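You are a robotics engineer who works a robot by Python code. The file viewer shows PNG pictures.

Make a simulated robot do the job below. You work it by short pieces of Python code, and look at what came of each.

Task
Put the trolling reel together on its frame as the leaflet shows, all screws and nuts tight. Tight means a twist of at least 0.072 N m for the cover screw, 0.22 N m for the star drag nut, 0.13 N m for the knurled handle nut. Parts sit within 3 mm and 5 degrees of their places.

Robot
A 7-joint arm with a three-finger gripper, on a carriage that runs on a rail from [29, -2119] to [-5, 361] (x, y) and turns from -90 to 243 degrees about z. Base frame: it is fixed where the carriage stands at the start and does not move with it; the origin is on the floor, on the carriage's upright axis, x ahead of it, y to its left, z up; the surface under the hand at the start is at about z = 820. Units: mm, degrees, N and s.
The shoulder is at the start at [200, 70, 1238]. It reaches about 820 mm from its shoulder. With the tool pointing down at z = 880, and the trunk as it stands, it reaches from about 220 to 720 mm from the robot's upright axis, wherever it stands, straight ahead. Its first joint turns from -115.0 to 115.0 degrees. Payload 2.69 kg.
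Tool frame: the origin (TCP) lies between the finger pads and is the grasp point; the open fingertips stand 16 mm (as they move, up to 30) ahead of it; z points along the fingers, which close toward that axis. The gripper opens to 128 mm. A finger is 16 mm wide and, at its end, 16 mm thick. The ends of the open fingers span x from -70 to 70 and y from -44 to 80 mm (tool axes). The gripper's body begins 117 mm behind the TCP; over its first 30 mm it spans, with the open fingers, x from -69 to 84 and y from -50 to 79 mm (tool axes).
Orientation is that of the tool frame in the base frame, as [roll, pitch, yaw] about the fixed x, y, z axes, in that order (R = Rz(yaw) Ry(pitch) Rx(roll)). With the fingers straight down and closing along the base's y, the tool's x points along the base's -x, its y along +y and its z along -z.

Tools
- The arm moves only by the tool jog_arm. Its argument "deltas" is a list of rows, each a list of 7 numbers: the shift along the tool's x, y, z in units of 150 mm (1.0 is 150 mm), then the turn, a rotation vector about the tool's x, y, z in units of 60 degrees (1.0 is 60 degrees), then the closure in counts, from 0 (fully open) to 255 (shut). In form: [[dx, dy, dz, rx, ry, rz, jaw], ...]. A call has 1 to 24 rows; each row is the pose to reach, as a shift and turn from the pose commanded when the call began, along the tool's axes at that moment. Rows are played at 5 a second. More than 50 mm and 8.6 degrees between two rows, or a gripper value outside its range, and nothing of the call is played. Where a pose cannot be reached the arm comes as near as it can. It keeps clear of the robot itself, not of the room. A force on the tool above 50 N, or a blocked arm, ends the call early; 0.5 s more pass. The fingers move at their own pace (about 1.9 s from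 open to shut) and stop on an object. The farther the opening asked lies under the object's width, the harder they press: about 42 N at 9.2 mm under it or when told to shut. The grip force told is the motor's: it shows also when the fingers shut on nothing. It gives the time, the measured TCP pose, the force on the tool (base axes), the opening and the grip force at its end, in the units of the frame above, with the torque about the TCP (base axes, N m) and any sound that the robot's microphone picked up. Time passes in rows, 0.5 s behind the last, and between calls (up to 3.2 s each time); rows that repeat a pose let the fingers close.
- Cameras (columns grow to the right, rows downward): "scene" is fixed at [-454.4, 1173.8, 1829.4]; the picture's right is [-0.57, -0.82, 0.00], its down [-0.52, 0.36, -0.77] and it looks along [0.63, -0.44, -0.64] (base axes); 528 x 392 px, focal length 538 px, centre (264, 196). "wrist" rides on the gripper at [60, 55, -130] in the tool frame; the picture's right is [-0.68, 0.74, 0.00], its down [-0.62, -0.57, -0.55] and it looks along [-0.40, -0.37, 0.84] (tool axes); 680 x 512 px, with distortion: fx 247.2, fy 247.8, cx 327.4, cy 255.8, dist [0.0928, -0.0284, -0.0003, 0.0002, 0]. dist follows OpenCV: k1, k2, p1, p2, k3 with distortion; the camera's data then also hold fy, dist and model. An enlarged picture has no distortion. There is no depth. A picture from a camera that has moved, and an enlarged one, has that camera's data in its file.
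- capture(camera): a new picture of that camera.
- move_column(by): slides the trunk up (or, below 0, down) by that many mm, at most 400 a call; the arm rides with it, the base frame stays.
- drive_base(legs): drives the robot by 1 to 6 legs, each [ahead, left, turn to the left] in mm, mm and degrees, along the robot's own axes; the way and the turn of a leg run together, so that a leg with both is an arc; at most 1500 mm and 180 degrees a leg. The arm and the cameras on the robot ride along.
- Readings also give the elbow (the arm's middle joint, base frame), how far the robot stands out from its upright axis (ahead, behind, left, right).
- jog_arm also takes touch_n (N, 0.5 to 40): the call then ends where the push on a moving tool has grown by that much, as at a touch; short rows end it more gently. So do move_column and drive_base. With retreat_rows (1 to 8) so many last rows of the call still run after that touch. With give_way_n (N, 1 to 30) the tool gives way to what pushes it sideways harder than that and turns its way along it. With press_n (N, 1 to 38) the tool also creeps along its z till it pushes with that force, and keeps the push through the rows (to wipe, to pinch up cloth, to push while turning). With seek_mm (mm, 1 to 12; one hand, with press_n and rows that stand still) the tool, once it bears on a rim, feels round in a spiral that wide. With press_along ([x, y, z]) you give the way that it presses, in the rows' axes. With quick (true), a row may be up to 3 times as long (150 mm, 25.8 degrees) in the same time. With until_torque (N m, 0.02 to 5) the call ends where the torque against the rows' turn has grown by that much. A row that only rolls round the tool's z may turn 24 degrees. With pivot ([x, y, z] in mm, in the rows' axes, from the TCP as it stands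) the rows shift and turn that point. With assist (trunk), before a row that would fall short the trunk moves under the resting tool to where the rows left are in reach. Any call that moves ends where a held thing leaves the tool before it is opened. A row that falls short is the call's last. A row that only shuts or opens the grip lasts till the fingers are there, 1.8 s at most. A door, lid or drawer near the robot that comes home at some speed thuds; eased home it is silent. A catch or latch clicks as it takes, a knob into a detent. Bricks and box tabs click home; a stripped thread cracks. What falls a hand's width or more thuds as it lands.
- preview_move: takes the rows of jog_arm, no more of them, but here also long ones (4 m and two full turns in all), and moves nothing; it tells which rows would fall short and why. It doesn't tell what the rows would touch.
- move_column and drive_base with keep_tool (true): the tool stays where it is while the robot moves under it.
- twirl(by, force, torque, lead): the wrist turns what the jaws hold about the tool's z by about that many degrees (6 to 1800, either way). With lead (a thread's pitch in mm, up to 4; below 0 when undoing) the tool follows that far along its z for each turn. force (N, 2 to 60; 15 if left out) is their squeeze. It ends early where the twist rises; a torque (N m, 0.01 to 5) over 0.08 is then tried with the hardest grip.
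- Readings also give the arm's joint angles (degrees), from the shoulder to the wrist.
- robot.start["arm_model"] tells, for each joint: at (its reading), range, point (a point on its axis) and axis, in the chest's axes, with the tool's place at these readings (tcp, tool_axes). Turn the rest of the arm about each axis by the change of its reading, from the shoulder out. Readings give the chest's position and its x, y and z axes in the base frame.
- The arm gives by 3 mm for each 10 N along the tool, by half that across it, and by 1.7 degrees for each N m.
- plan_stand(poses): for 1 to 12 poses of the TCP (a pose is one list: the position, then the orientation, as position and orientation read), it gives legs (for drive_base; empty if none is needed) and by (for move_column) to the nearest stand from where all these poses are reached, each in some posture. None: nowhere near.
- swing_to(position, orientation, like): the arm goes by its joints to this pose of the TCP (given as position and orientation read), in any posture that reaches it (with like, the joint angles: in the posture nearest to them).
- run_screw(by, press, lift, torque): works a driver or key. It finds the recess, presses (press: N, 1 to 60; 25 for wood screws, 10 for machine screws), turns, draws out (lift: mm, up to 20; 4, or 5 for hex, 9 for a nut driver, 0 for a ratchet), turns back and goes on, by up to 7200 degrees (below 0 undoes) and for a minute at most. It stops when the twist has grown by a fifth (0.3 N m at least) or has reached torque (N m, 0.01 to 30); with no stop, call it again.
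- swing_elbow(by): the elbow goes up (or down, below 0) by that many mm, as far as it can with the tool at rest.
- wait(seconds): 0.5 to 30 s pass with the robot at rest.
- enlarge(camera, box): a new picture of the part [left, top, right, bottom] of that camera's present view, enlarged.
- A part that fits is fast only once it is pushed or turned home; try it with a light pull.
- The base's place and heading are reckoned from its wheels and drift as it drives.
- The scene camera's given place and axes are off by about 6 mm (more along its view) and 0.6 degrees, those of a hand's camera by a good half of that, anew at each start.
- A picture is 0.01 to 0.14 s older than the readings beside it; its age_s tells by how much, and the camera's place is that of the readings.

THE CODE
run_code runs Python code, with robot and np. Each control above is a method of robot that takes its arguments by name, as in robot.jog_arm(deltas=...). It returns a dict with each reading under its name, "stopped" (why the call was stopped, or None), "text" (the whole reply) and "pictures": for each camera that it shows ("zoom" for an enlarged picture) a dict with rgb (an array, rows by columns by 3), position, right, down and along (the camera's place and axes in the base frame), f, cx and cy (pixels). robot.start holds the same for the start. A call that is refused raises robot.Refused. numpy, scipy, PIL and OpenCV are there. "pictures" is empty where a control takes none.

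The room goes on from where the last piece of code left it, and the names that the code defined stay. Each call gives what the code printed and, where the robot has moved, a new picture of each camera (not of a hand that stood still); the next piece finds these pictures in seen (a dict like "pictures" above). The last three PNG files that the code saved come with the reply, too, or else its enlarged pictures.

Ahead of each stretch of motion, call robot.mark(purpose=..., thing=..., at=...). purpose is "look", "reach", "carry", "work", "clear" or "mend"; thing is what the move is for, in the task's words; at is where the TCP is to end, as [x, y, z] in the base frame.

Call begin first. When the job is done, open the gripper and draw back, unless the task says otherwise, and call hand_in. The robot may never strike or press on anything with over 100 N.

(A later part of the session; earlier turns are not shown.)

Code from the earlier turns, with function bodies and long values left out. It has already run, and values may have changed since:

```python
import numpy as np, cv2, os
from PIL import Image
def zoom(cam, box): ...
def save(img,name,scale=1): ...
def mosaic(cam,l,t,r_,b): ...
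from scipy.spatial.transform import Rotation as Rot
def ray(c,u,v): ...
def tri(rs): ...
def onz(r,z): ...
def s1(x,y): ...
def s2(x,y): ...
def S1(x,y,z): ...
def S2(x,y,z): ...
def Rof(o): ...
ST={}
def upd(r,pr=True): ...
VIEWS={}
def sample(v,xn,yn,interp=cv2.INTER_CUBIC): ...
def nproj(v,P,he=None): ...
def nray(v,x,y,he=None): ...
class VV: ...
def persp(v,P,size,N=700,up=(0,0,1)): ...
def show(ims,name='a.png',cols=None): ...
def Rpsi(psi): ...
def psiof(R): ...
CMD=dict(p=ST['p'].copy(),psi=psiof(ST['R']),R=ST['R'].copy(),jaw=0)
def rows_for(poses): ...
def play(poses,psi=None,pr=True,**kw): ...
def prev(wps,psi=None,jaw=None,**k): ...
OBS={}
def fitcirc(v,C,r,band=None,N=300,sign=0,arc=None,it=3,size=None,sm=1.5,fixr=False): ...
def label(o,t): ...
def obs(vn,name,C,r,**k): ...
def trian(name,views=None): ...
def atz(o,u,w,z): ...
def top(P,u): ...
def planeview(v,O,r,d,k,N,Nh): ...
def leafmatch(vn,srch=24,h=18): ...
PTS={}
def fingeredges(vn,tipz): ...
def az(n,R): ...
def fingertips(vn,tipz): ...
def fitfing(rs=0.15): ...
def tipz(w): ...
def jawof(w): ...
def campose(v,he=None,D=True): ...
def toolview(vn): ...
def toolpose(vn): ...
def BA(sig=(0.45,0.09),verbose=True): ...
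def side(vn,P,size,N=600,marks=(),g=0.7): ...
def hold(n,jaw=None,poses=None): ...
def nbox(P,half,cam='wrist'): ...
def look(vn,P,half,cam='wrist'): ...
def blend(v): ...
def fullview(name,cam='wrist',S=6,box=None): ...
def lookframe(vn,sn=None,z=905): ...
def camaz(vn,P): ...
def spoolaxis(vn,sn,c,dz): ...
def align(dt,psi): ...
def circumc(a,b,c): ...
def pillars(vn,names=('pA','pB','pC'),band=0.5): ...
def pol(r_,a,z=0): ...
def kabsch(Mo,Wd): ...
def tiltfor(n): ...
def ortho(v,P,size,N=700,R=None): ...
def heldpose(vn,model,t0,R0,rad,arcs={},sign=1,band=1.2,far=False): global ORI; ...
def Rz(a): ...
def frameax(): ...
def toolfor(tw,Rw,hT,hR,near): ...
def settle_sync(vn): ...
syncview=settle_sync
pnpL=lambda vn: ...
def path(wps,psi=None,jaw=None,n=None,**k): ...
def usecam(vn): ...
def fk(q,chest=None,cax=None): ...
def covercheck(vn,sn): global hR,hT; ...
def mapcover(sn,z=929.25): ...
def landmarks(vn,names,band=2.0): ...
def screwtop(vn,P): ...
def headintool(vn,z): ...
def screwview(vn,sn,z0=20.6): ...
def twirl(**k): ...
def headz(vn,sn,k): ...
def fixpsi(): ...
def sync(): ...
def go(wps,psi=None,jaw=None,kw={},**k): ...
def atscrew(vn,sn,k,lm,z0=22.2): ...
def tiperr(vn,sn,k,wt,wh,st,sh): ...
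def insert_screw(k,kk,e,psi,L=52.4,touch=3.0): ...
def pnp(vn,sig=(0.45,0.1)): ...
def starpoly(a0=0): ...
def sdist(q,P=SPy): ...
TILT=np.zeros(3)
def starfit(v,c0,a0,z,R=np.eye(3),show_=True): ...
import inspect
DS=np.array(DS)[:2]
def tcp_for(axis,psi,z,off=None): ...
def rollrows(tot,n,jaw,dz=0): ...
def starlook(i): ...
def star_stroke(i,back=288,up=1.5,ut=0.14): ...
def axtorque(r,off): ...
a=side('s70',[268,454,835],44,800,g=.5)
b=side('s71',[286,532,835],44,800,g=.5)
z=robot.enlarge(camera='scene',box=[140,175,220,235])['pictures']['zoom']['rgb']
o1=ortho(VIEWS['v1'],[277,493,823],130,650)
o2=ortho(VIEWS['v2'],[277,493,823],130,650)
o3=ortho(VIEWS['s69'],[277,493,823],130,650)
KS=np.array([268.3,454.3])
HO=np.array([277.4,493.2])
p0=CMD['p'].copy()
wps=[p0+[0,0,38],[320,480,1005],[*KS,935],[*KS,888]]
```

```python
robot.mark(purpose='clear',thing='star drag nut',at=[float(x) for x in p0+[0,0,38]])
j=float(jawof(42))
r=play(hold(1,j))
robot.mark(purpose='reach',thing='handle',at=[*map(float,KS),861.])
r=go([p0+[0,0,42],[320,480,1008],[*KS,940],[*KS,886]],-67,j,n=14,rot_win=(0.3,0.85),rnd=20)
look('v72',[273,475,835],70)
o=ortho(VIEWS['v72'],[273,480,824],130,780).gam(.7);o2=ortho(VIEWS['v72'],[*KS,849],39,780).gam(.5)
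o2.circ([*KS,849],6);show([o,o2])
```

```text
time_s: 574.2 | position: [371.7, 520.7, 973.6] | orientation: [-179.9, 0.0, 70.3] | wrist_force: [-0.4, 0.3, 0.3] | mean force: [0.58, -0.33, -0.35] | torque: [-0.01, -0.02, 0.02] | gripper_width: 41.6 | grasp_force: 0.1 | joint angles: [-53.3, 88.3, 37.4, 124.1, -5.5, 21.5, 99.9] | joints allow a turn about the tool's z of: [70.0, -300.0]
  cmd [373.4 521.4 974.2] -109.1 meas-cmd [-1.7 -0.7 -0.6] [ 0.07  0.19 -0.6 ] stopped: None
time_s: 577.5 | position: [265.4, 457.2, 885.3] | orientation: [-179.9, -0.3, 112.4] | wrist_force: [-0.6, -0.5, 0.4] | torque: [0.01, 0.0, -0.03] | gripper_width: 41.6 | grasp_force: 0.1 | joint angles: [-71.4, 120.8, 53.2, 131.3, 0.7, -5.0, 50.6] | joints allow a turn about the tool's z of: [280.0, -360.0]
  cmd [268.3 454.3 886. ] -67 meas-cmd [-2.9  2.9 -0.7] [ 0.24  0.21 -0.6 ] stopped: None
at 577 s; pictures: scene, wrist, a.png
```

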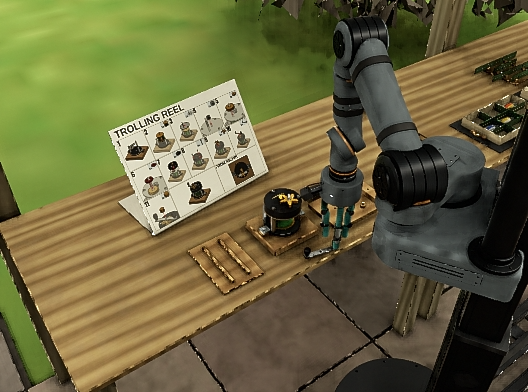

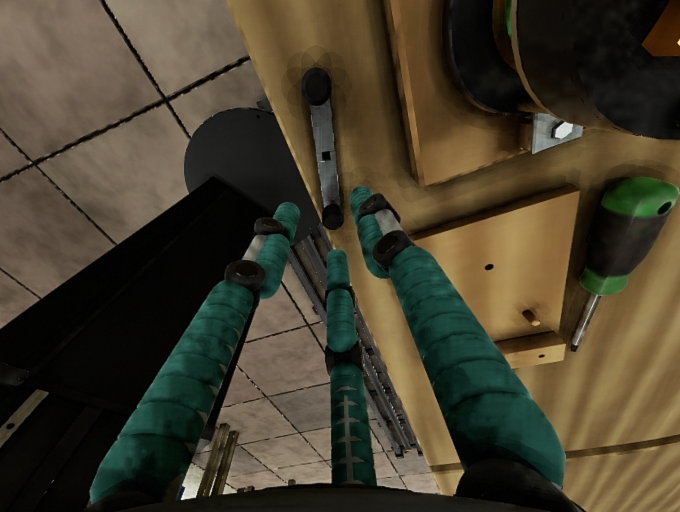

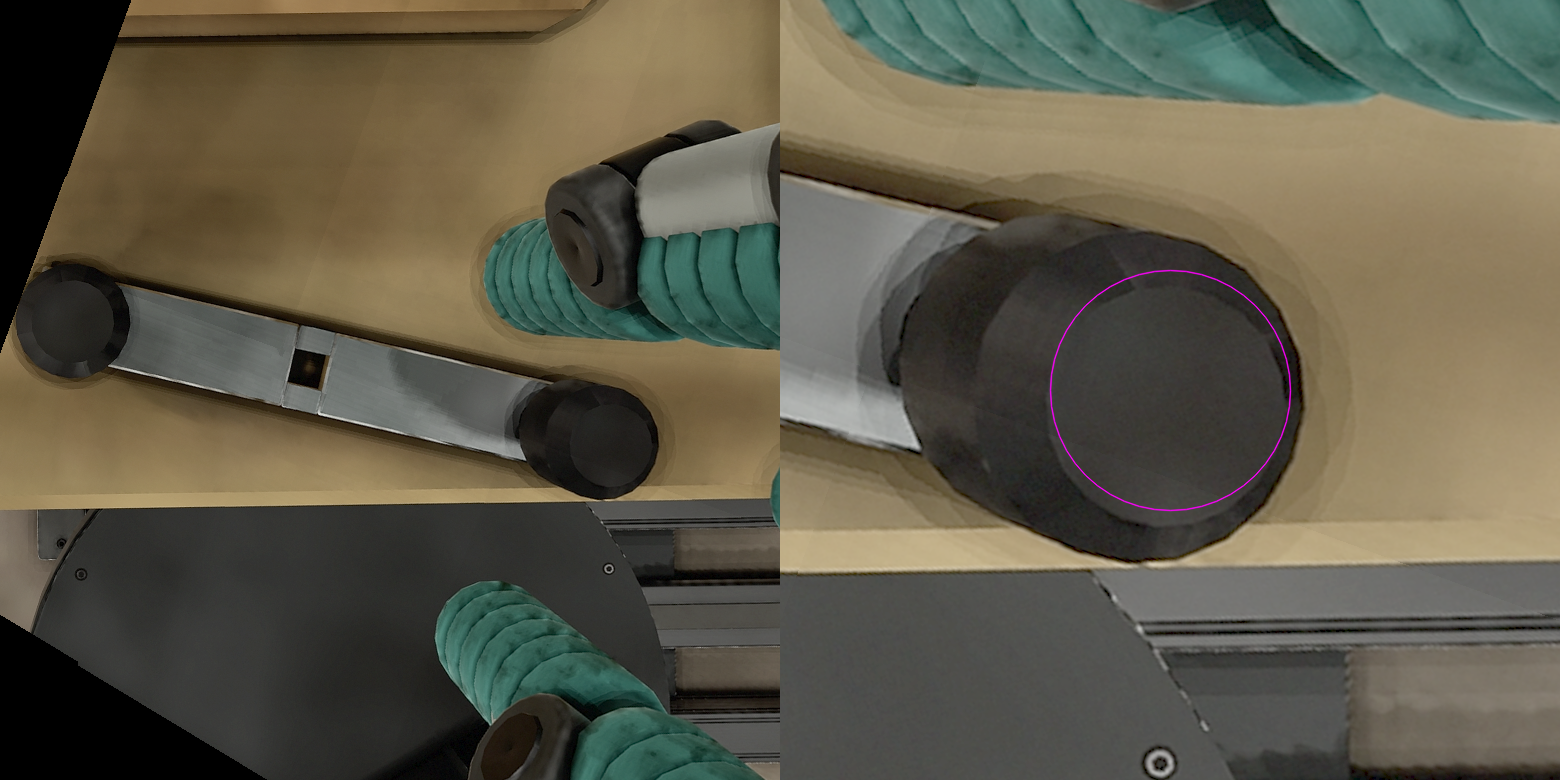

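```python
PTS['KS']=np.r_[KS,849.1];PTS['HO']=np.r_[HO,824]
OBS[('v72','KS')]=o2.n(386,406);OBS[('v72','HO')]=o.n(309,369);pnp('v72');syncview('v72')
r=go([[*KS,876],[*KS,861]],-67,jawof(27),n=5,kw=dict(touch_n=6))
look('v73',[273,480,835],70)
tv=toolview('v73')
o2=ortho(tv,[0,0,12],39,780).gam(.5);o2.circ([0,0,12],6);o=ortho(VIEWS['v73'],[273,490,824],130,780).gam(.7);show([o,o2])
```

```text
pnp v72 [-0.02 -0.05 -0.05] [ 0.73 -0.24 -0.04] res mm [-0.02 -0.    0.05  0.  ]
view tool [266.11 456.66 885.36] - cmd [-2.19  2.36 -0.64] - meas [ 0.71 -0.54  0.06] tilt [0.14 0.18] psi -67.7
time_s: 579.0 | position: [270.2, 453.0, 861.3] | orientation: [179.9, 0.1, 112.9] | wrist_force: [0.2, -1.1, 0.1] | torque: [0.02, 0.05, 0.0] | gripper_width: 26.7 | grasp_force: 0.2 | joint angles: [-69.6, 119.9, 58.4, 129.6, 3.0, -9.4, 49.1] | joints allow a turn about the tool's z of: [280.0, -360.0]
  cmd [268.3 454.3 861. ] -67 meas-cmd [ 1.9 -1.3  0.3] [-0.05 -0.13 -0.1 ] stopped: None
at 579 s; pictures: scene, wrist, a.png
```

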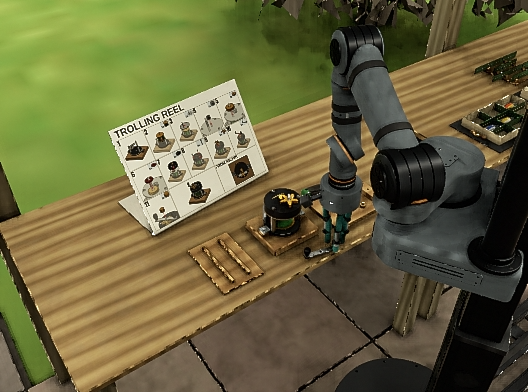

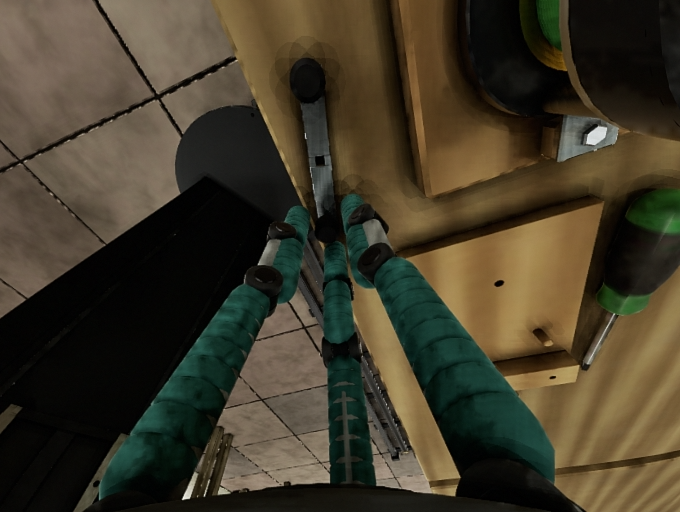

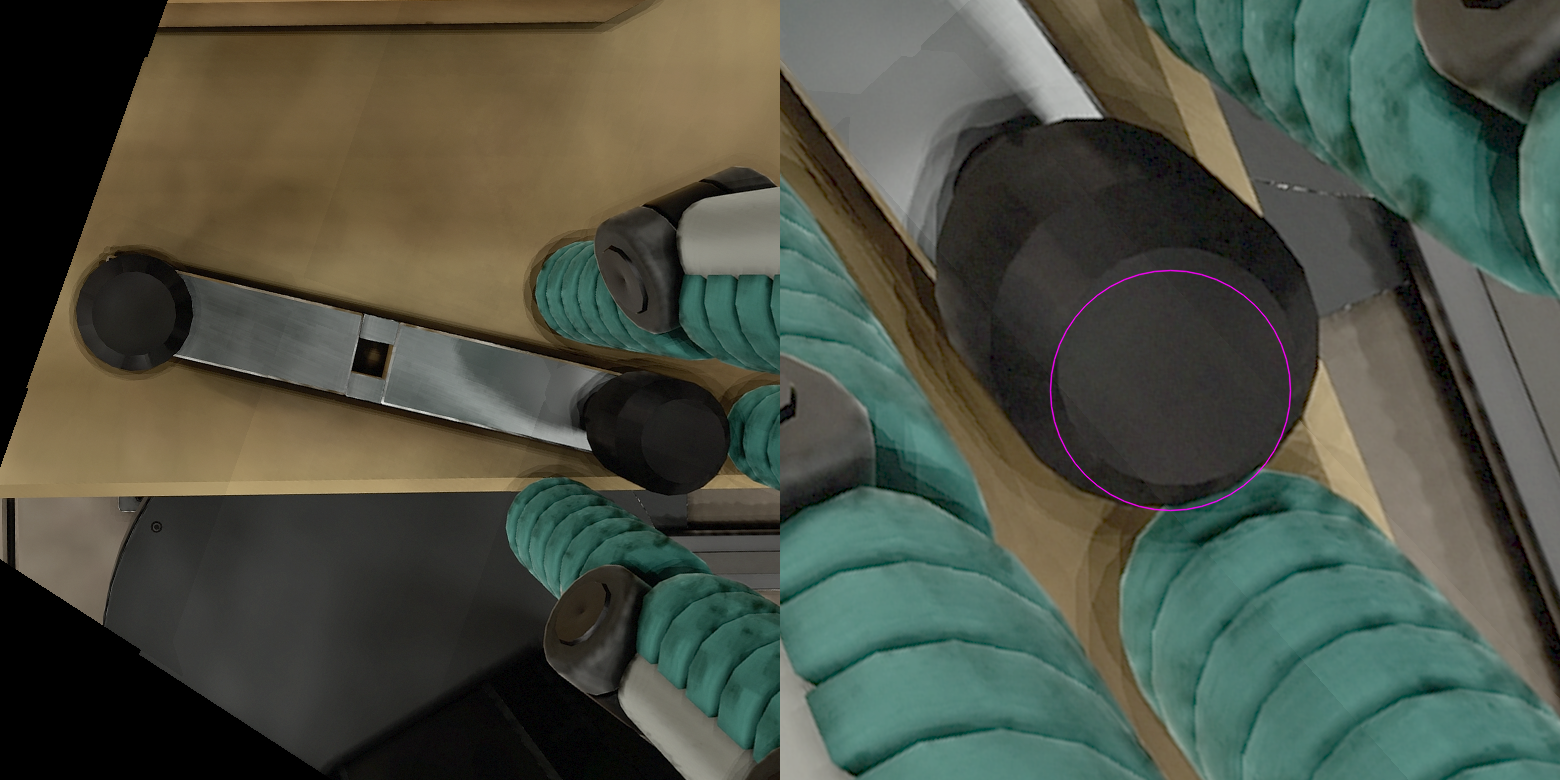

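```python
j=float(jawof(9))
r=play(hold(3,j))
look('v74',[273,490,835],70)
tv=toolview('v74')
hT0=ST['R'].T@(np.r_[HO,824]-np.r_[KS,861.2]);print(hT0)
o=ortho(tv,hT0,110,880).gam(.7);o2=ortho(tv,hT0,22,880).gam(.7);show([o,o2])
```

```text
time_s: 580.2 | position: [269.5, 453.4, 859.5] | orientation: [179.9, 0.1, 112.9] | wrist_force: [0.1, 0.8, 0.1] | mean force: [0.3, 0.01, 0.07] | torque: [0.04, -0.01, 0.03] | gripper_width: 16.1 | grasp_force: 24.5 | joint angles: [-69.6, 119.9, 58.6, 129.5, 3.0, -9.6, 49.2] | joints allow a turn about the tool's z of: [280.0, -360.0]
  cmd [268.3 454.3 861. ] -67 meas-cmd [ 1.2 -0.9 -1.5] [-0.05 -0.13 -0.1 ] stopped: None
[32.36 23.45 37.18]
at 580 s; pictures: scene, wrist, a.png
```

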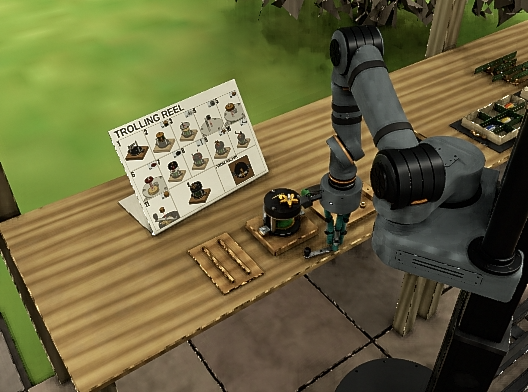

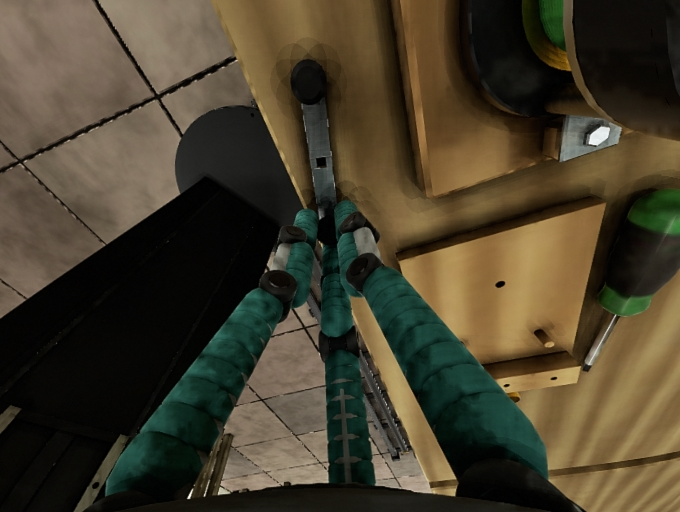

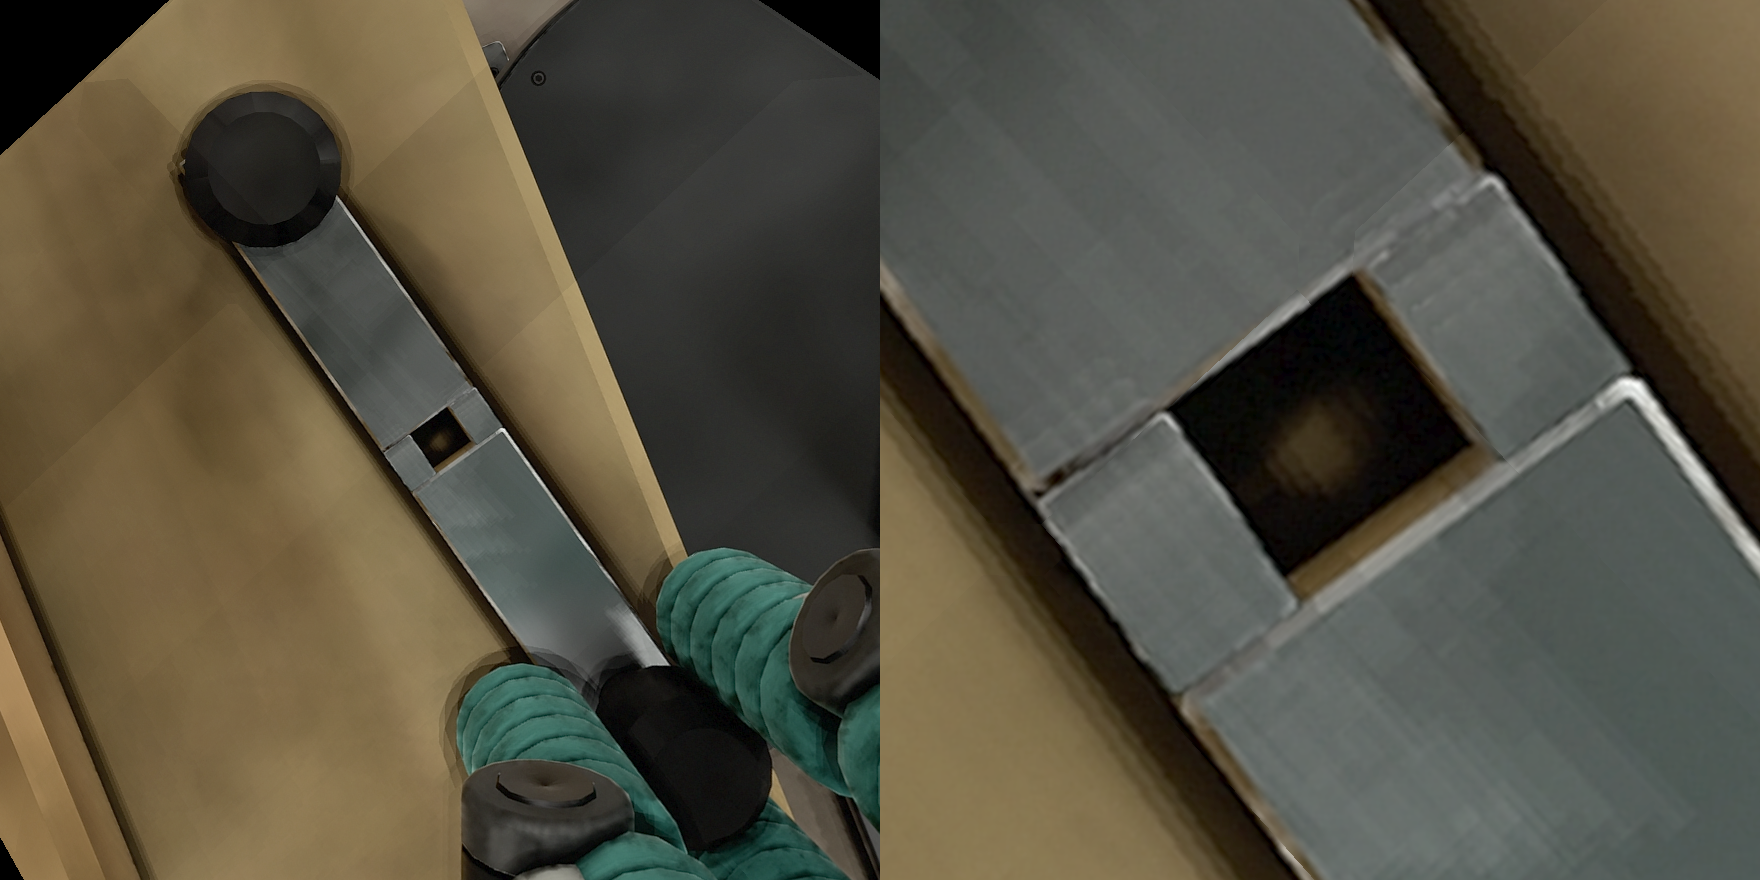

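```python
hH=o2.w(453,435);print(hH)
d=o.w(500,430)-o.w(338,197);print(np.degrees(np.arctan2(-d[1],-d[0])))
psiH=-67+(90.72-76.8)
tgt=tcp_for(DS,psiH,1013,hH);print(tgt)
robot.mark(purpose='carry',thing='handle',at=[float(x) for x in tcp_for(DS,psiH,991,hH)])
r=go([[*KS,960],[300,465,1030],[tgt[0]-4,tgt[1],1030],tgt],psiH,n=16,rot_win=(0.15,0.8),rnd=40)
look('v75',[385,520,950],75);look('s75',[*DS,965],50,cam='scene')
HD=[ortho(VIEWS['v75'],PTS[k],12,300).gam(.7) for k in('HA','HB','HC')]
tv=toolview('v75');o=ortho(tv,hT0,110,880).gam(.7);o2=ortho(tv,hT0,22,880).gam(.7);show([o,o2])
show(HD,'b.png');show([side('s75',[*DS,970],110,1100)],'c.png')
```

```text
[32.48 23.13 37.18]
34.81007693753669
[ 378.42  487.04 1013.  ]
time_s: 583.9 | position: [379.2, 485.9, 1012.6] | orientation: [179.8, 0.2, 127.0] | wrist_force: [-0.1, -1.1, -0.5] | torque: [-0.02, 0.01, 0.01] | gripper_width: 16.1 | grasp_force: 24.7 | joint angles: [-58.1, 99.0, 33.3, 117.1, -8.7, 34.1, 33.9] | joints allow a turn about the tool's z of: [130.0, -210.0]
  cmd [ 378.42  487.04 1013.  ] -53.1 meas-cmd [ 0.78 -1.14 -0.4 ] [-0.04 -0.28  0.08] stopped: None
at 584 s; pictures: scene, wrist, a.png, b.png, c.png
```

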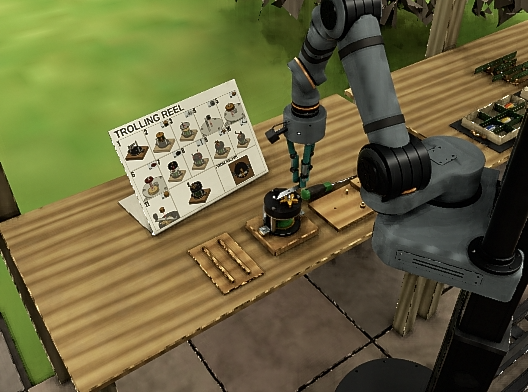

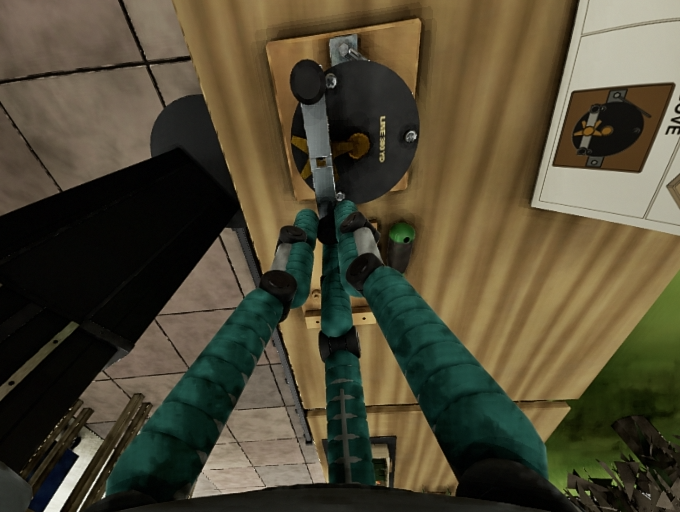

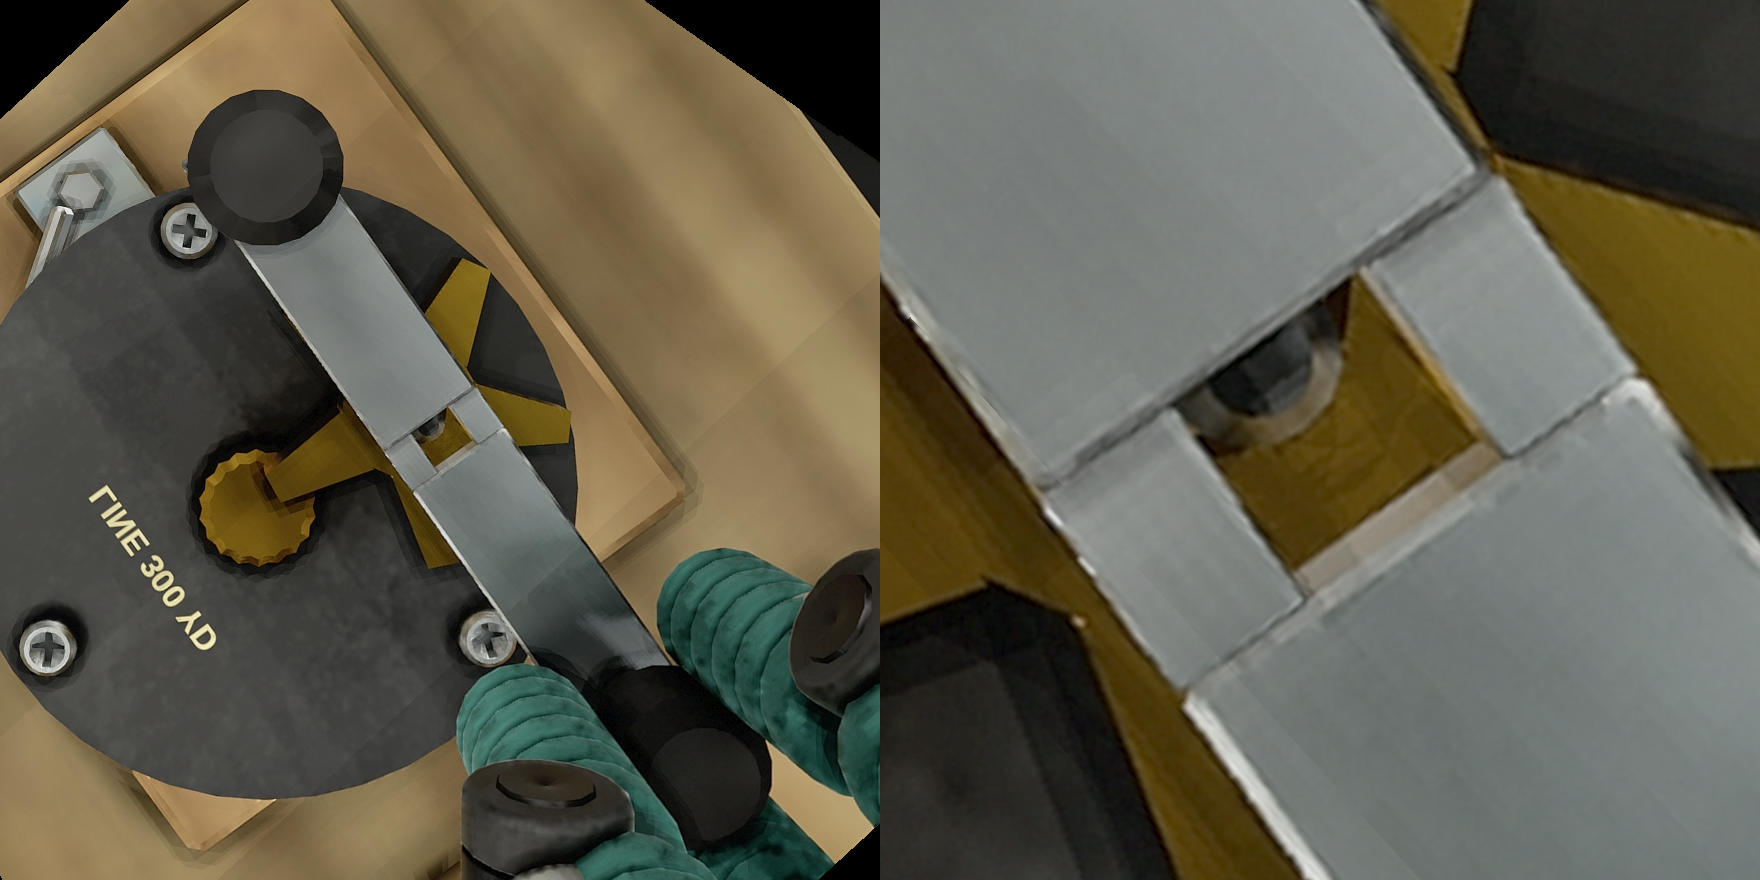

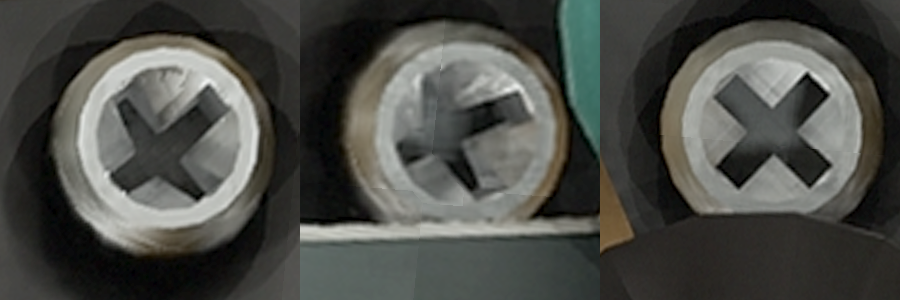

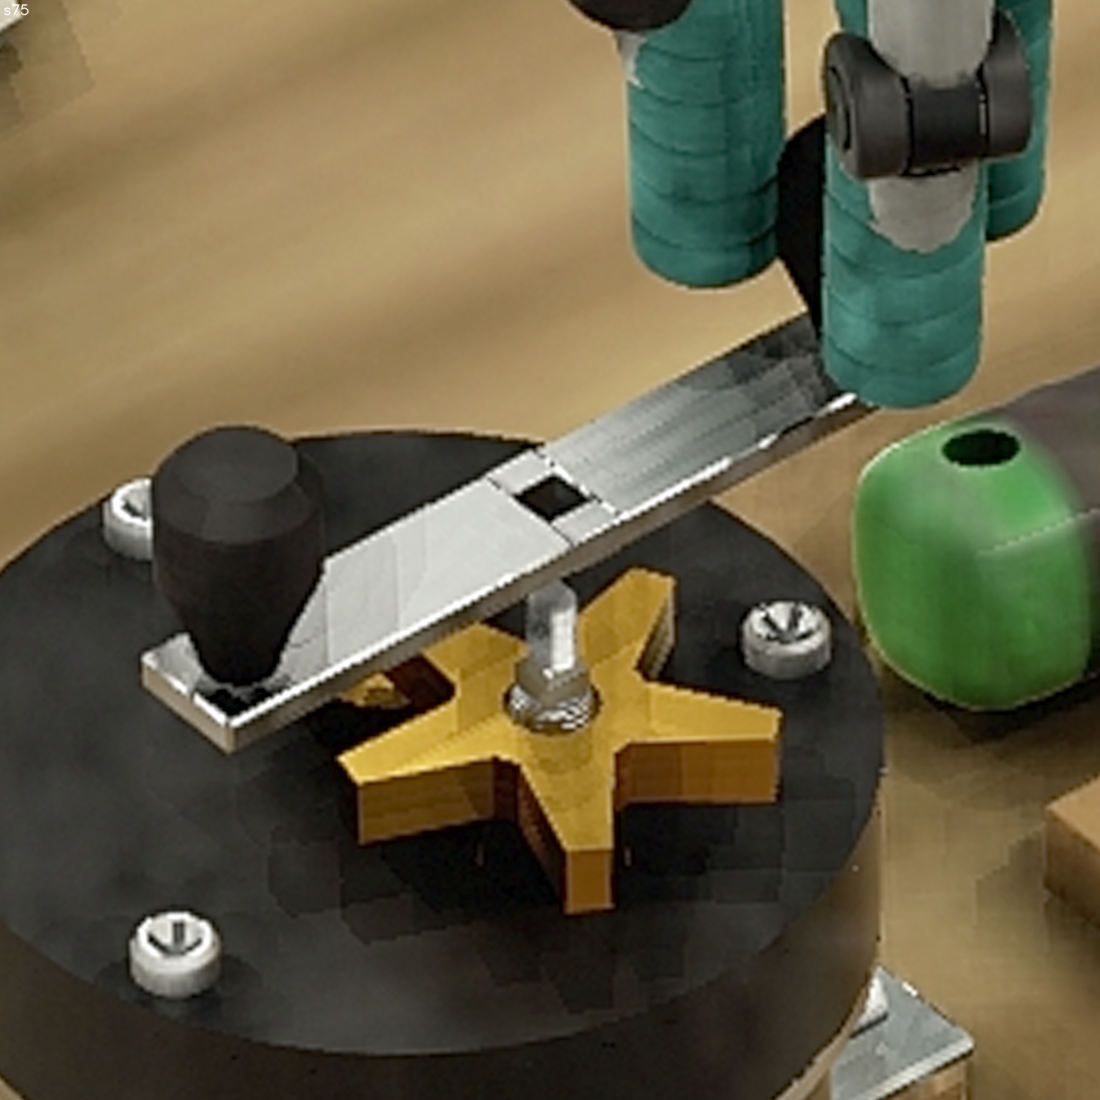

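```python
OBS[('v75','HA')]=HD[0].n(168,137); OBS[('v75','HB')]=HD[1].n(166,132);OBS[('v75','HC')]=HD[2].n(172,131)
pnp('v75');p,R=toolpose('v75')
v=VIEWS['v75']
oa=ortho(v,[*DS,976],110,880).gam(.7);ob=ortho(v,[*DS,976],16,880).gam(.7);ob.circ([*DS,965.2],1.5);ob.circ([*DS,976],0.2)
show([oa,ob])
sc=side('s75',[*DS,970],30,800);sc.circ([*DS,965.2],1.5,n=24);show([sc],'b.png')
# the square on the shaft, from earlier views
ims=[]
for vn in ('v60','v64','v65','v67'):
    q=ortho(VIEWS[vn],[*DS,951.2],14,420).gam(.7);ims.append(label(q,vn))
show(ims,'c.png')
print(p,np.degrees(tiltfor(-R[:,2])),psiof(R))
```

```text
pnp v75 [0.06 0.01 0.01] [-0.68  0.62  0.62] res mm [ 0.04  0.03 -0.01  0.   -0.04 -0.04]
[ 378.28  486.44 1013.04] [-0.03 -0.26  0.  ] -53.02966449477266
at 584 s; pictures: a.png, b.png, c.png
```

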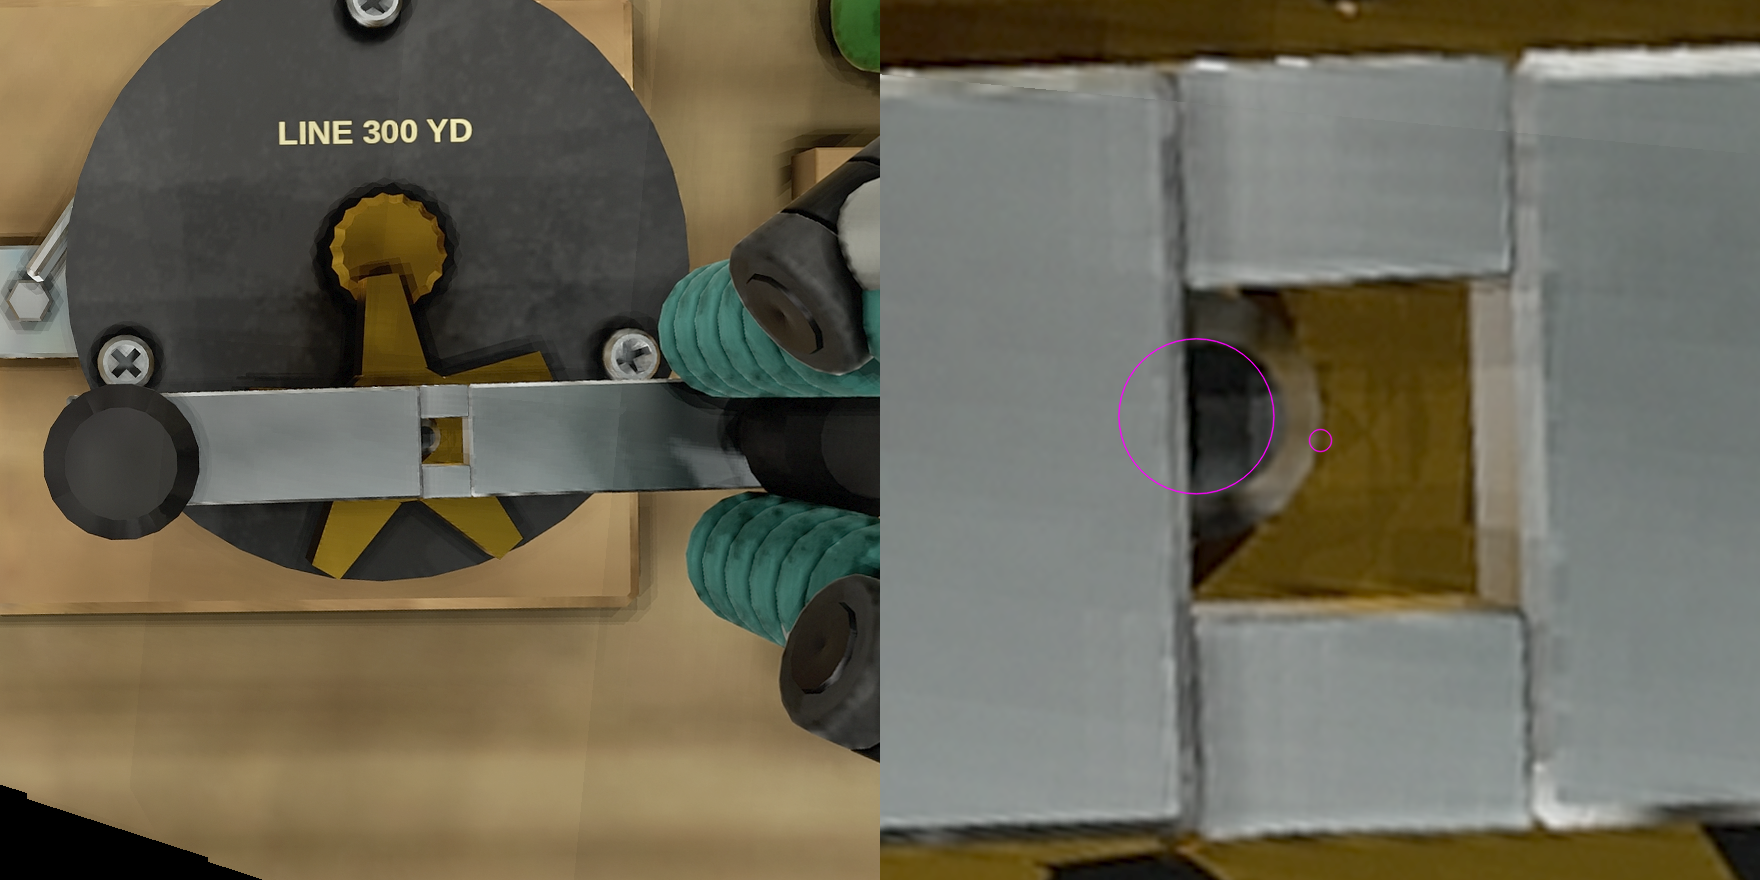

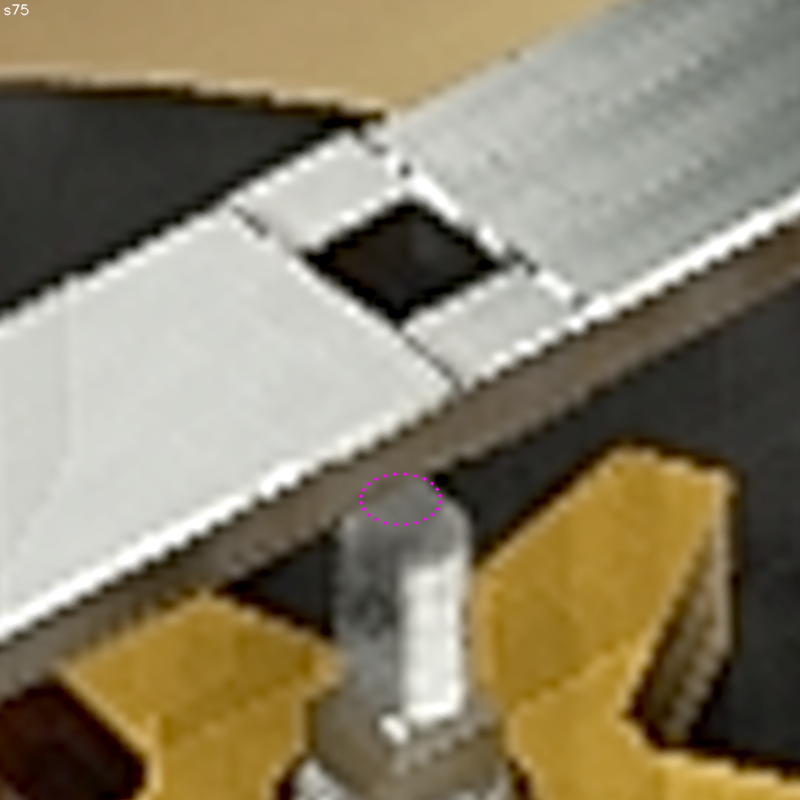

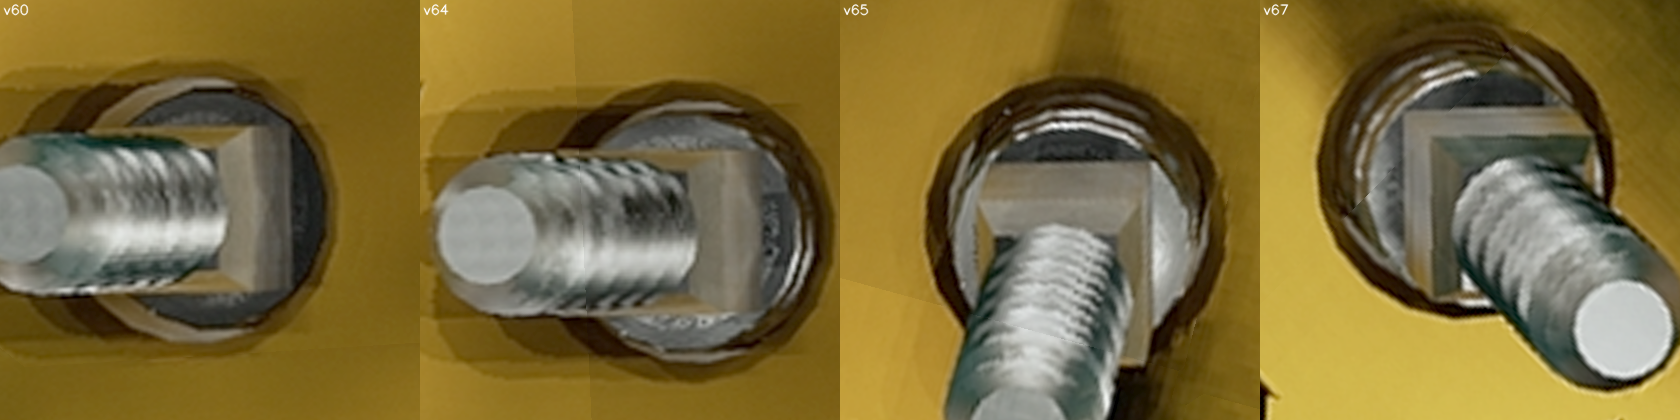

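```python
syncview('v75')
hw=np.r_[DS+[-0.09,-0.25],977];hH=CMD['R'].T@(hw-CMD['p']);print(hH)
psiH=CMD['psi']-1.0
TILT[:]=np.radians([-0.03,-0.15,0])
Rt=Rot.from_rotvec(TILT).as_matrix()@Rpsi(psiH)
def tH(z): return np.r_[DS,z]-Rt@hH
r=go([tH(972),tH(953)],psiH,n=10,rot_win=(0,0.25),ease=0,kw=dict(touch_n=2.5))
look('v76',[385,520,950],75);look('s76',[*DS,960],50,cam='scene')
HD=[ortho(VIEWS['v76'],PTS[k],12,300).gam(.7) for k in('HA','HB','HC')]
tv=toolview('v76');o=ortho(tv,hT0,110,880).gam(.7);o2=ortho(tv,hT0,22,880).gam(.7);show([o,o2])
show(HD,'b.png');show([side('s76',[*DS,955],110,900),side('s76',[*DS,955],30,900)],'c.png')
```

```text
view tool [ 378.28  486.44 1013.04] - cmd [-0.14 -0.6   0.04] - meas [-0.92  0.54  0.44] tilt [-0.03 -0.26] psi -53.03
[32.82 23.29 36.01]
time_s: 586.5 | position: [378.7, 486.0, 991.4] | orientation: [179.9, 0.1, 126.2] | wrist_force: [0.0, -0.4, -0.7] | torque: [0.03, 0.04, -0.04] | gripper_width: 16.0 | grasp_force: 23.9 | joint angles: [-58.5, 99.3, 36.9, 117.2, -7.7, 29.8, 36.1] | joints allow a turn about the tool's z of: [130.0, -210.0] | stopped in row 10: the force on the tool changed by as much as was asked; the commanded pose now lies on the row's line, as far along as the tool got
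  cmd [378.7 486.  991.4] -53.8 meas-cmd [0. 0. 0.] [0. 0. 0.] stopped: stopped in row 10: the force on the tool changed by as much as was asked; the commanded pose now lies on the row's line, as far along as the tool got
at 587 s; pictures: scene, wrist, a.png, b.png, c.png
```

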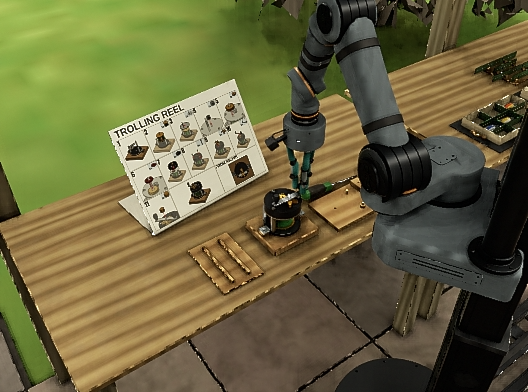

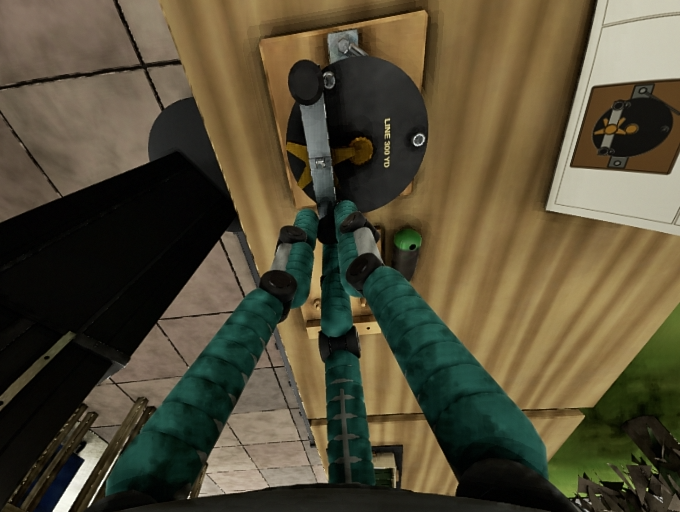

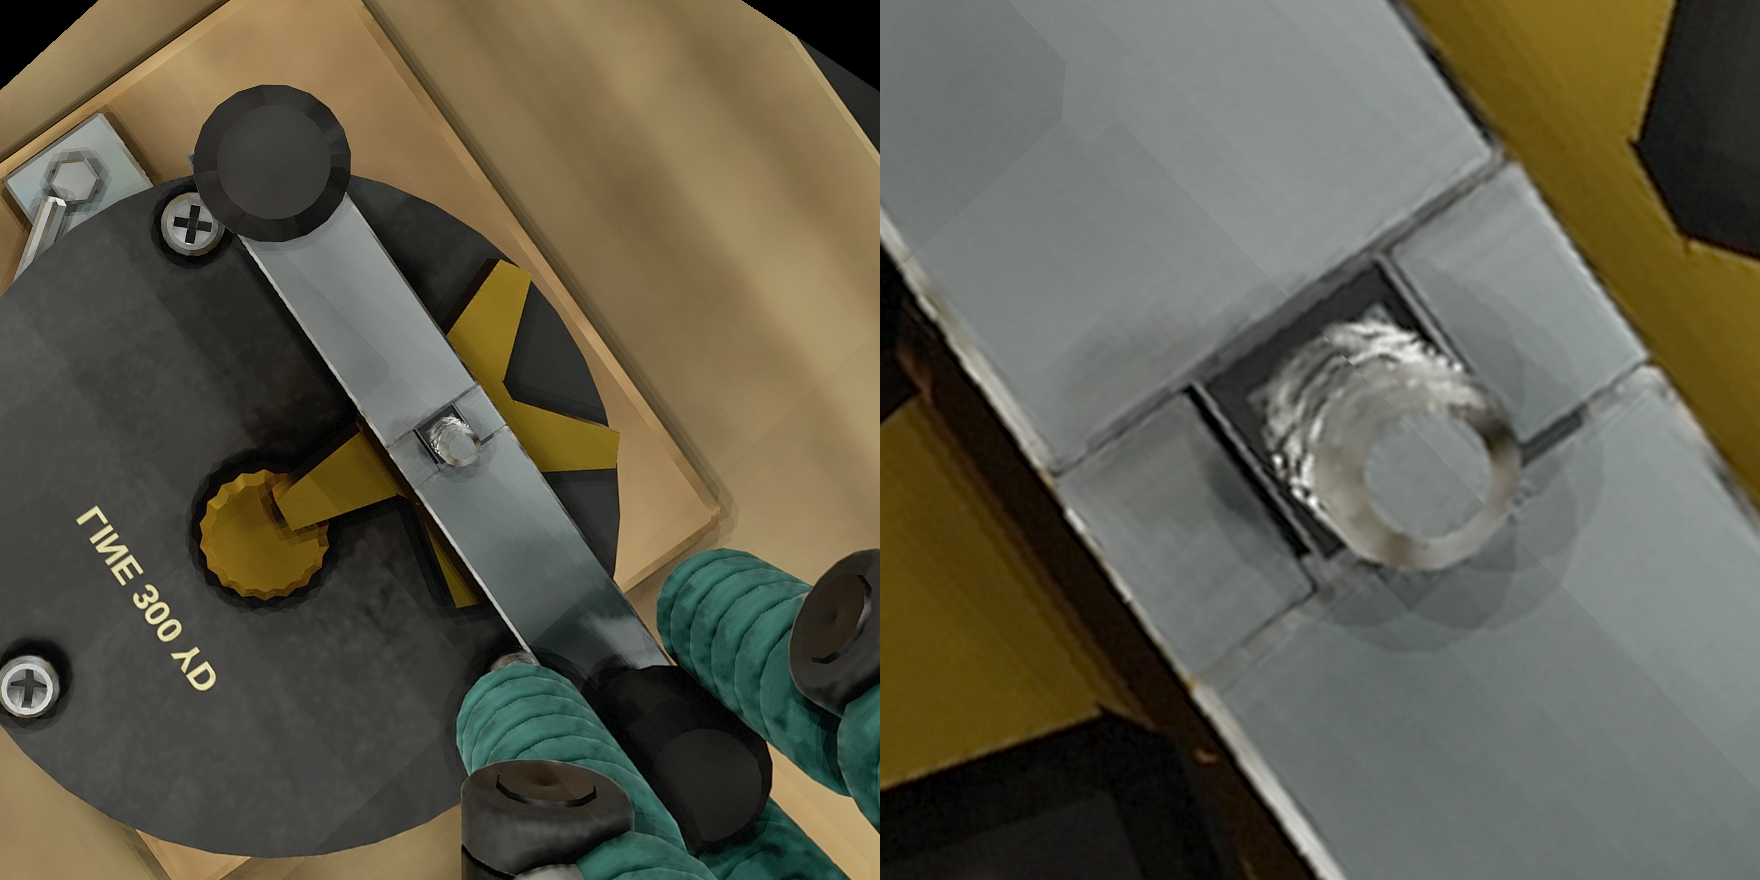

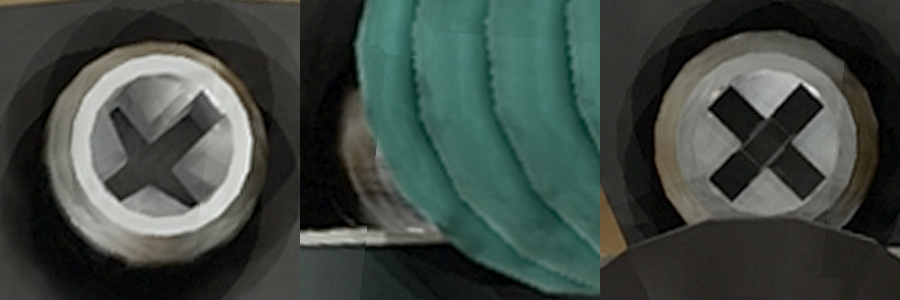

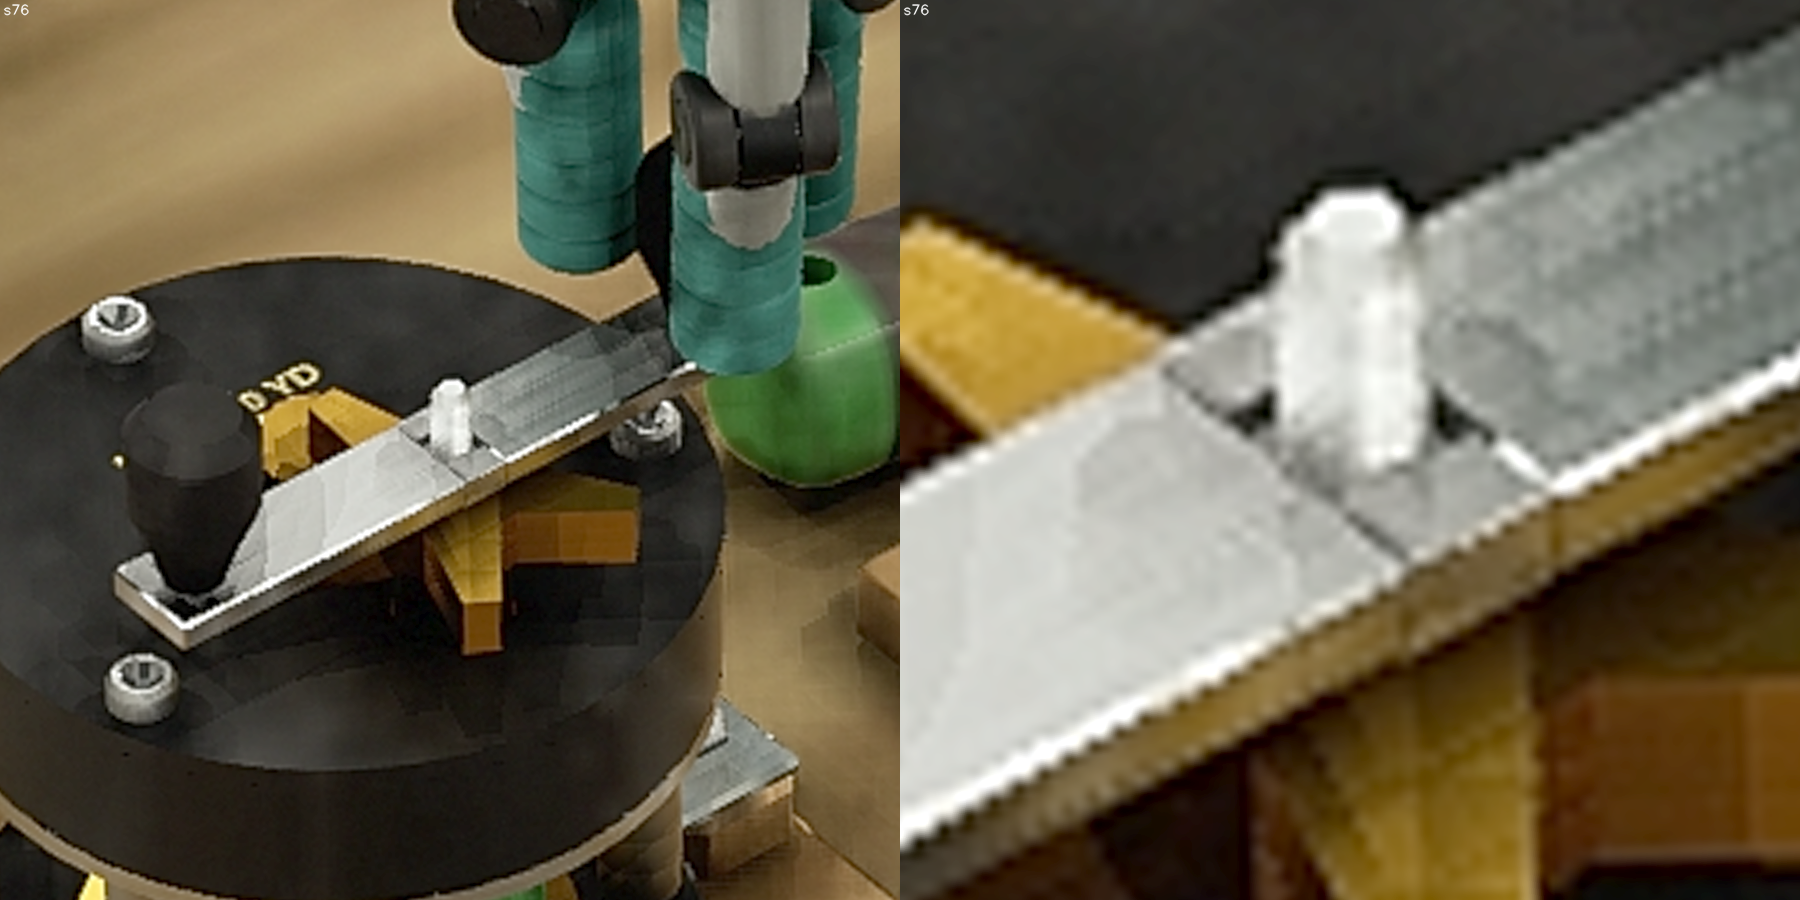

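```python
ims=[]
look('s77',[390,176,828],25,cam='scene')
NO={}
for vn in ('v0','v1','v49','v56','v57','s77','s0'):
    try:
        NO[vn]=side(vn,[390,176,828],40,440,g=.6);ims.append(NO[vn]);print(vn,campose(VIEWS[vn])[0])
    except Exception as e: print(vn,e)
show(ims,'a.png',4)
```

```text
v0 [ 448.72  362.7  1316.31]
v1 [ 363.28  328.79 1201.78]
v49 [ 245.57  313.79 1026.26]
v56 [ 459.07  368.95 1002.49]
v57 [ 460.81  369.71 1003.17]
s77 [-453.57 1175.52 1835.31]
s0 [-453.57 1175.52 1835.31]
at 587 s; pictures: a.png
```

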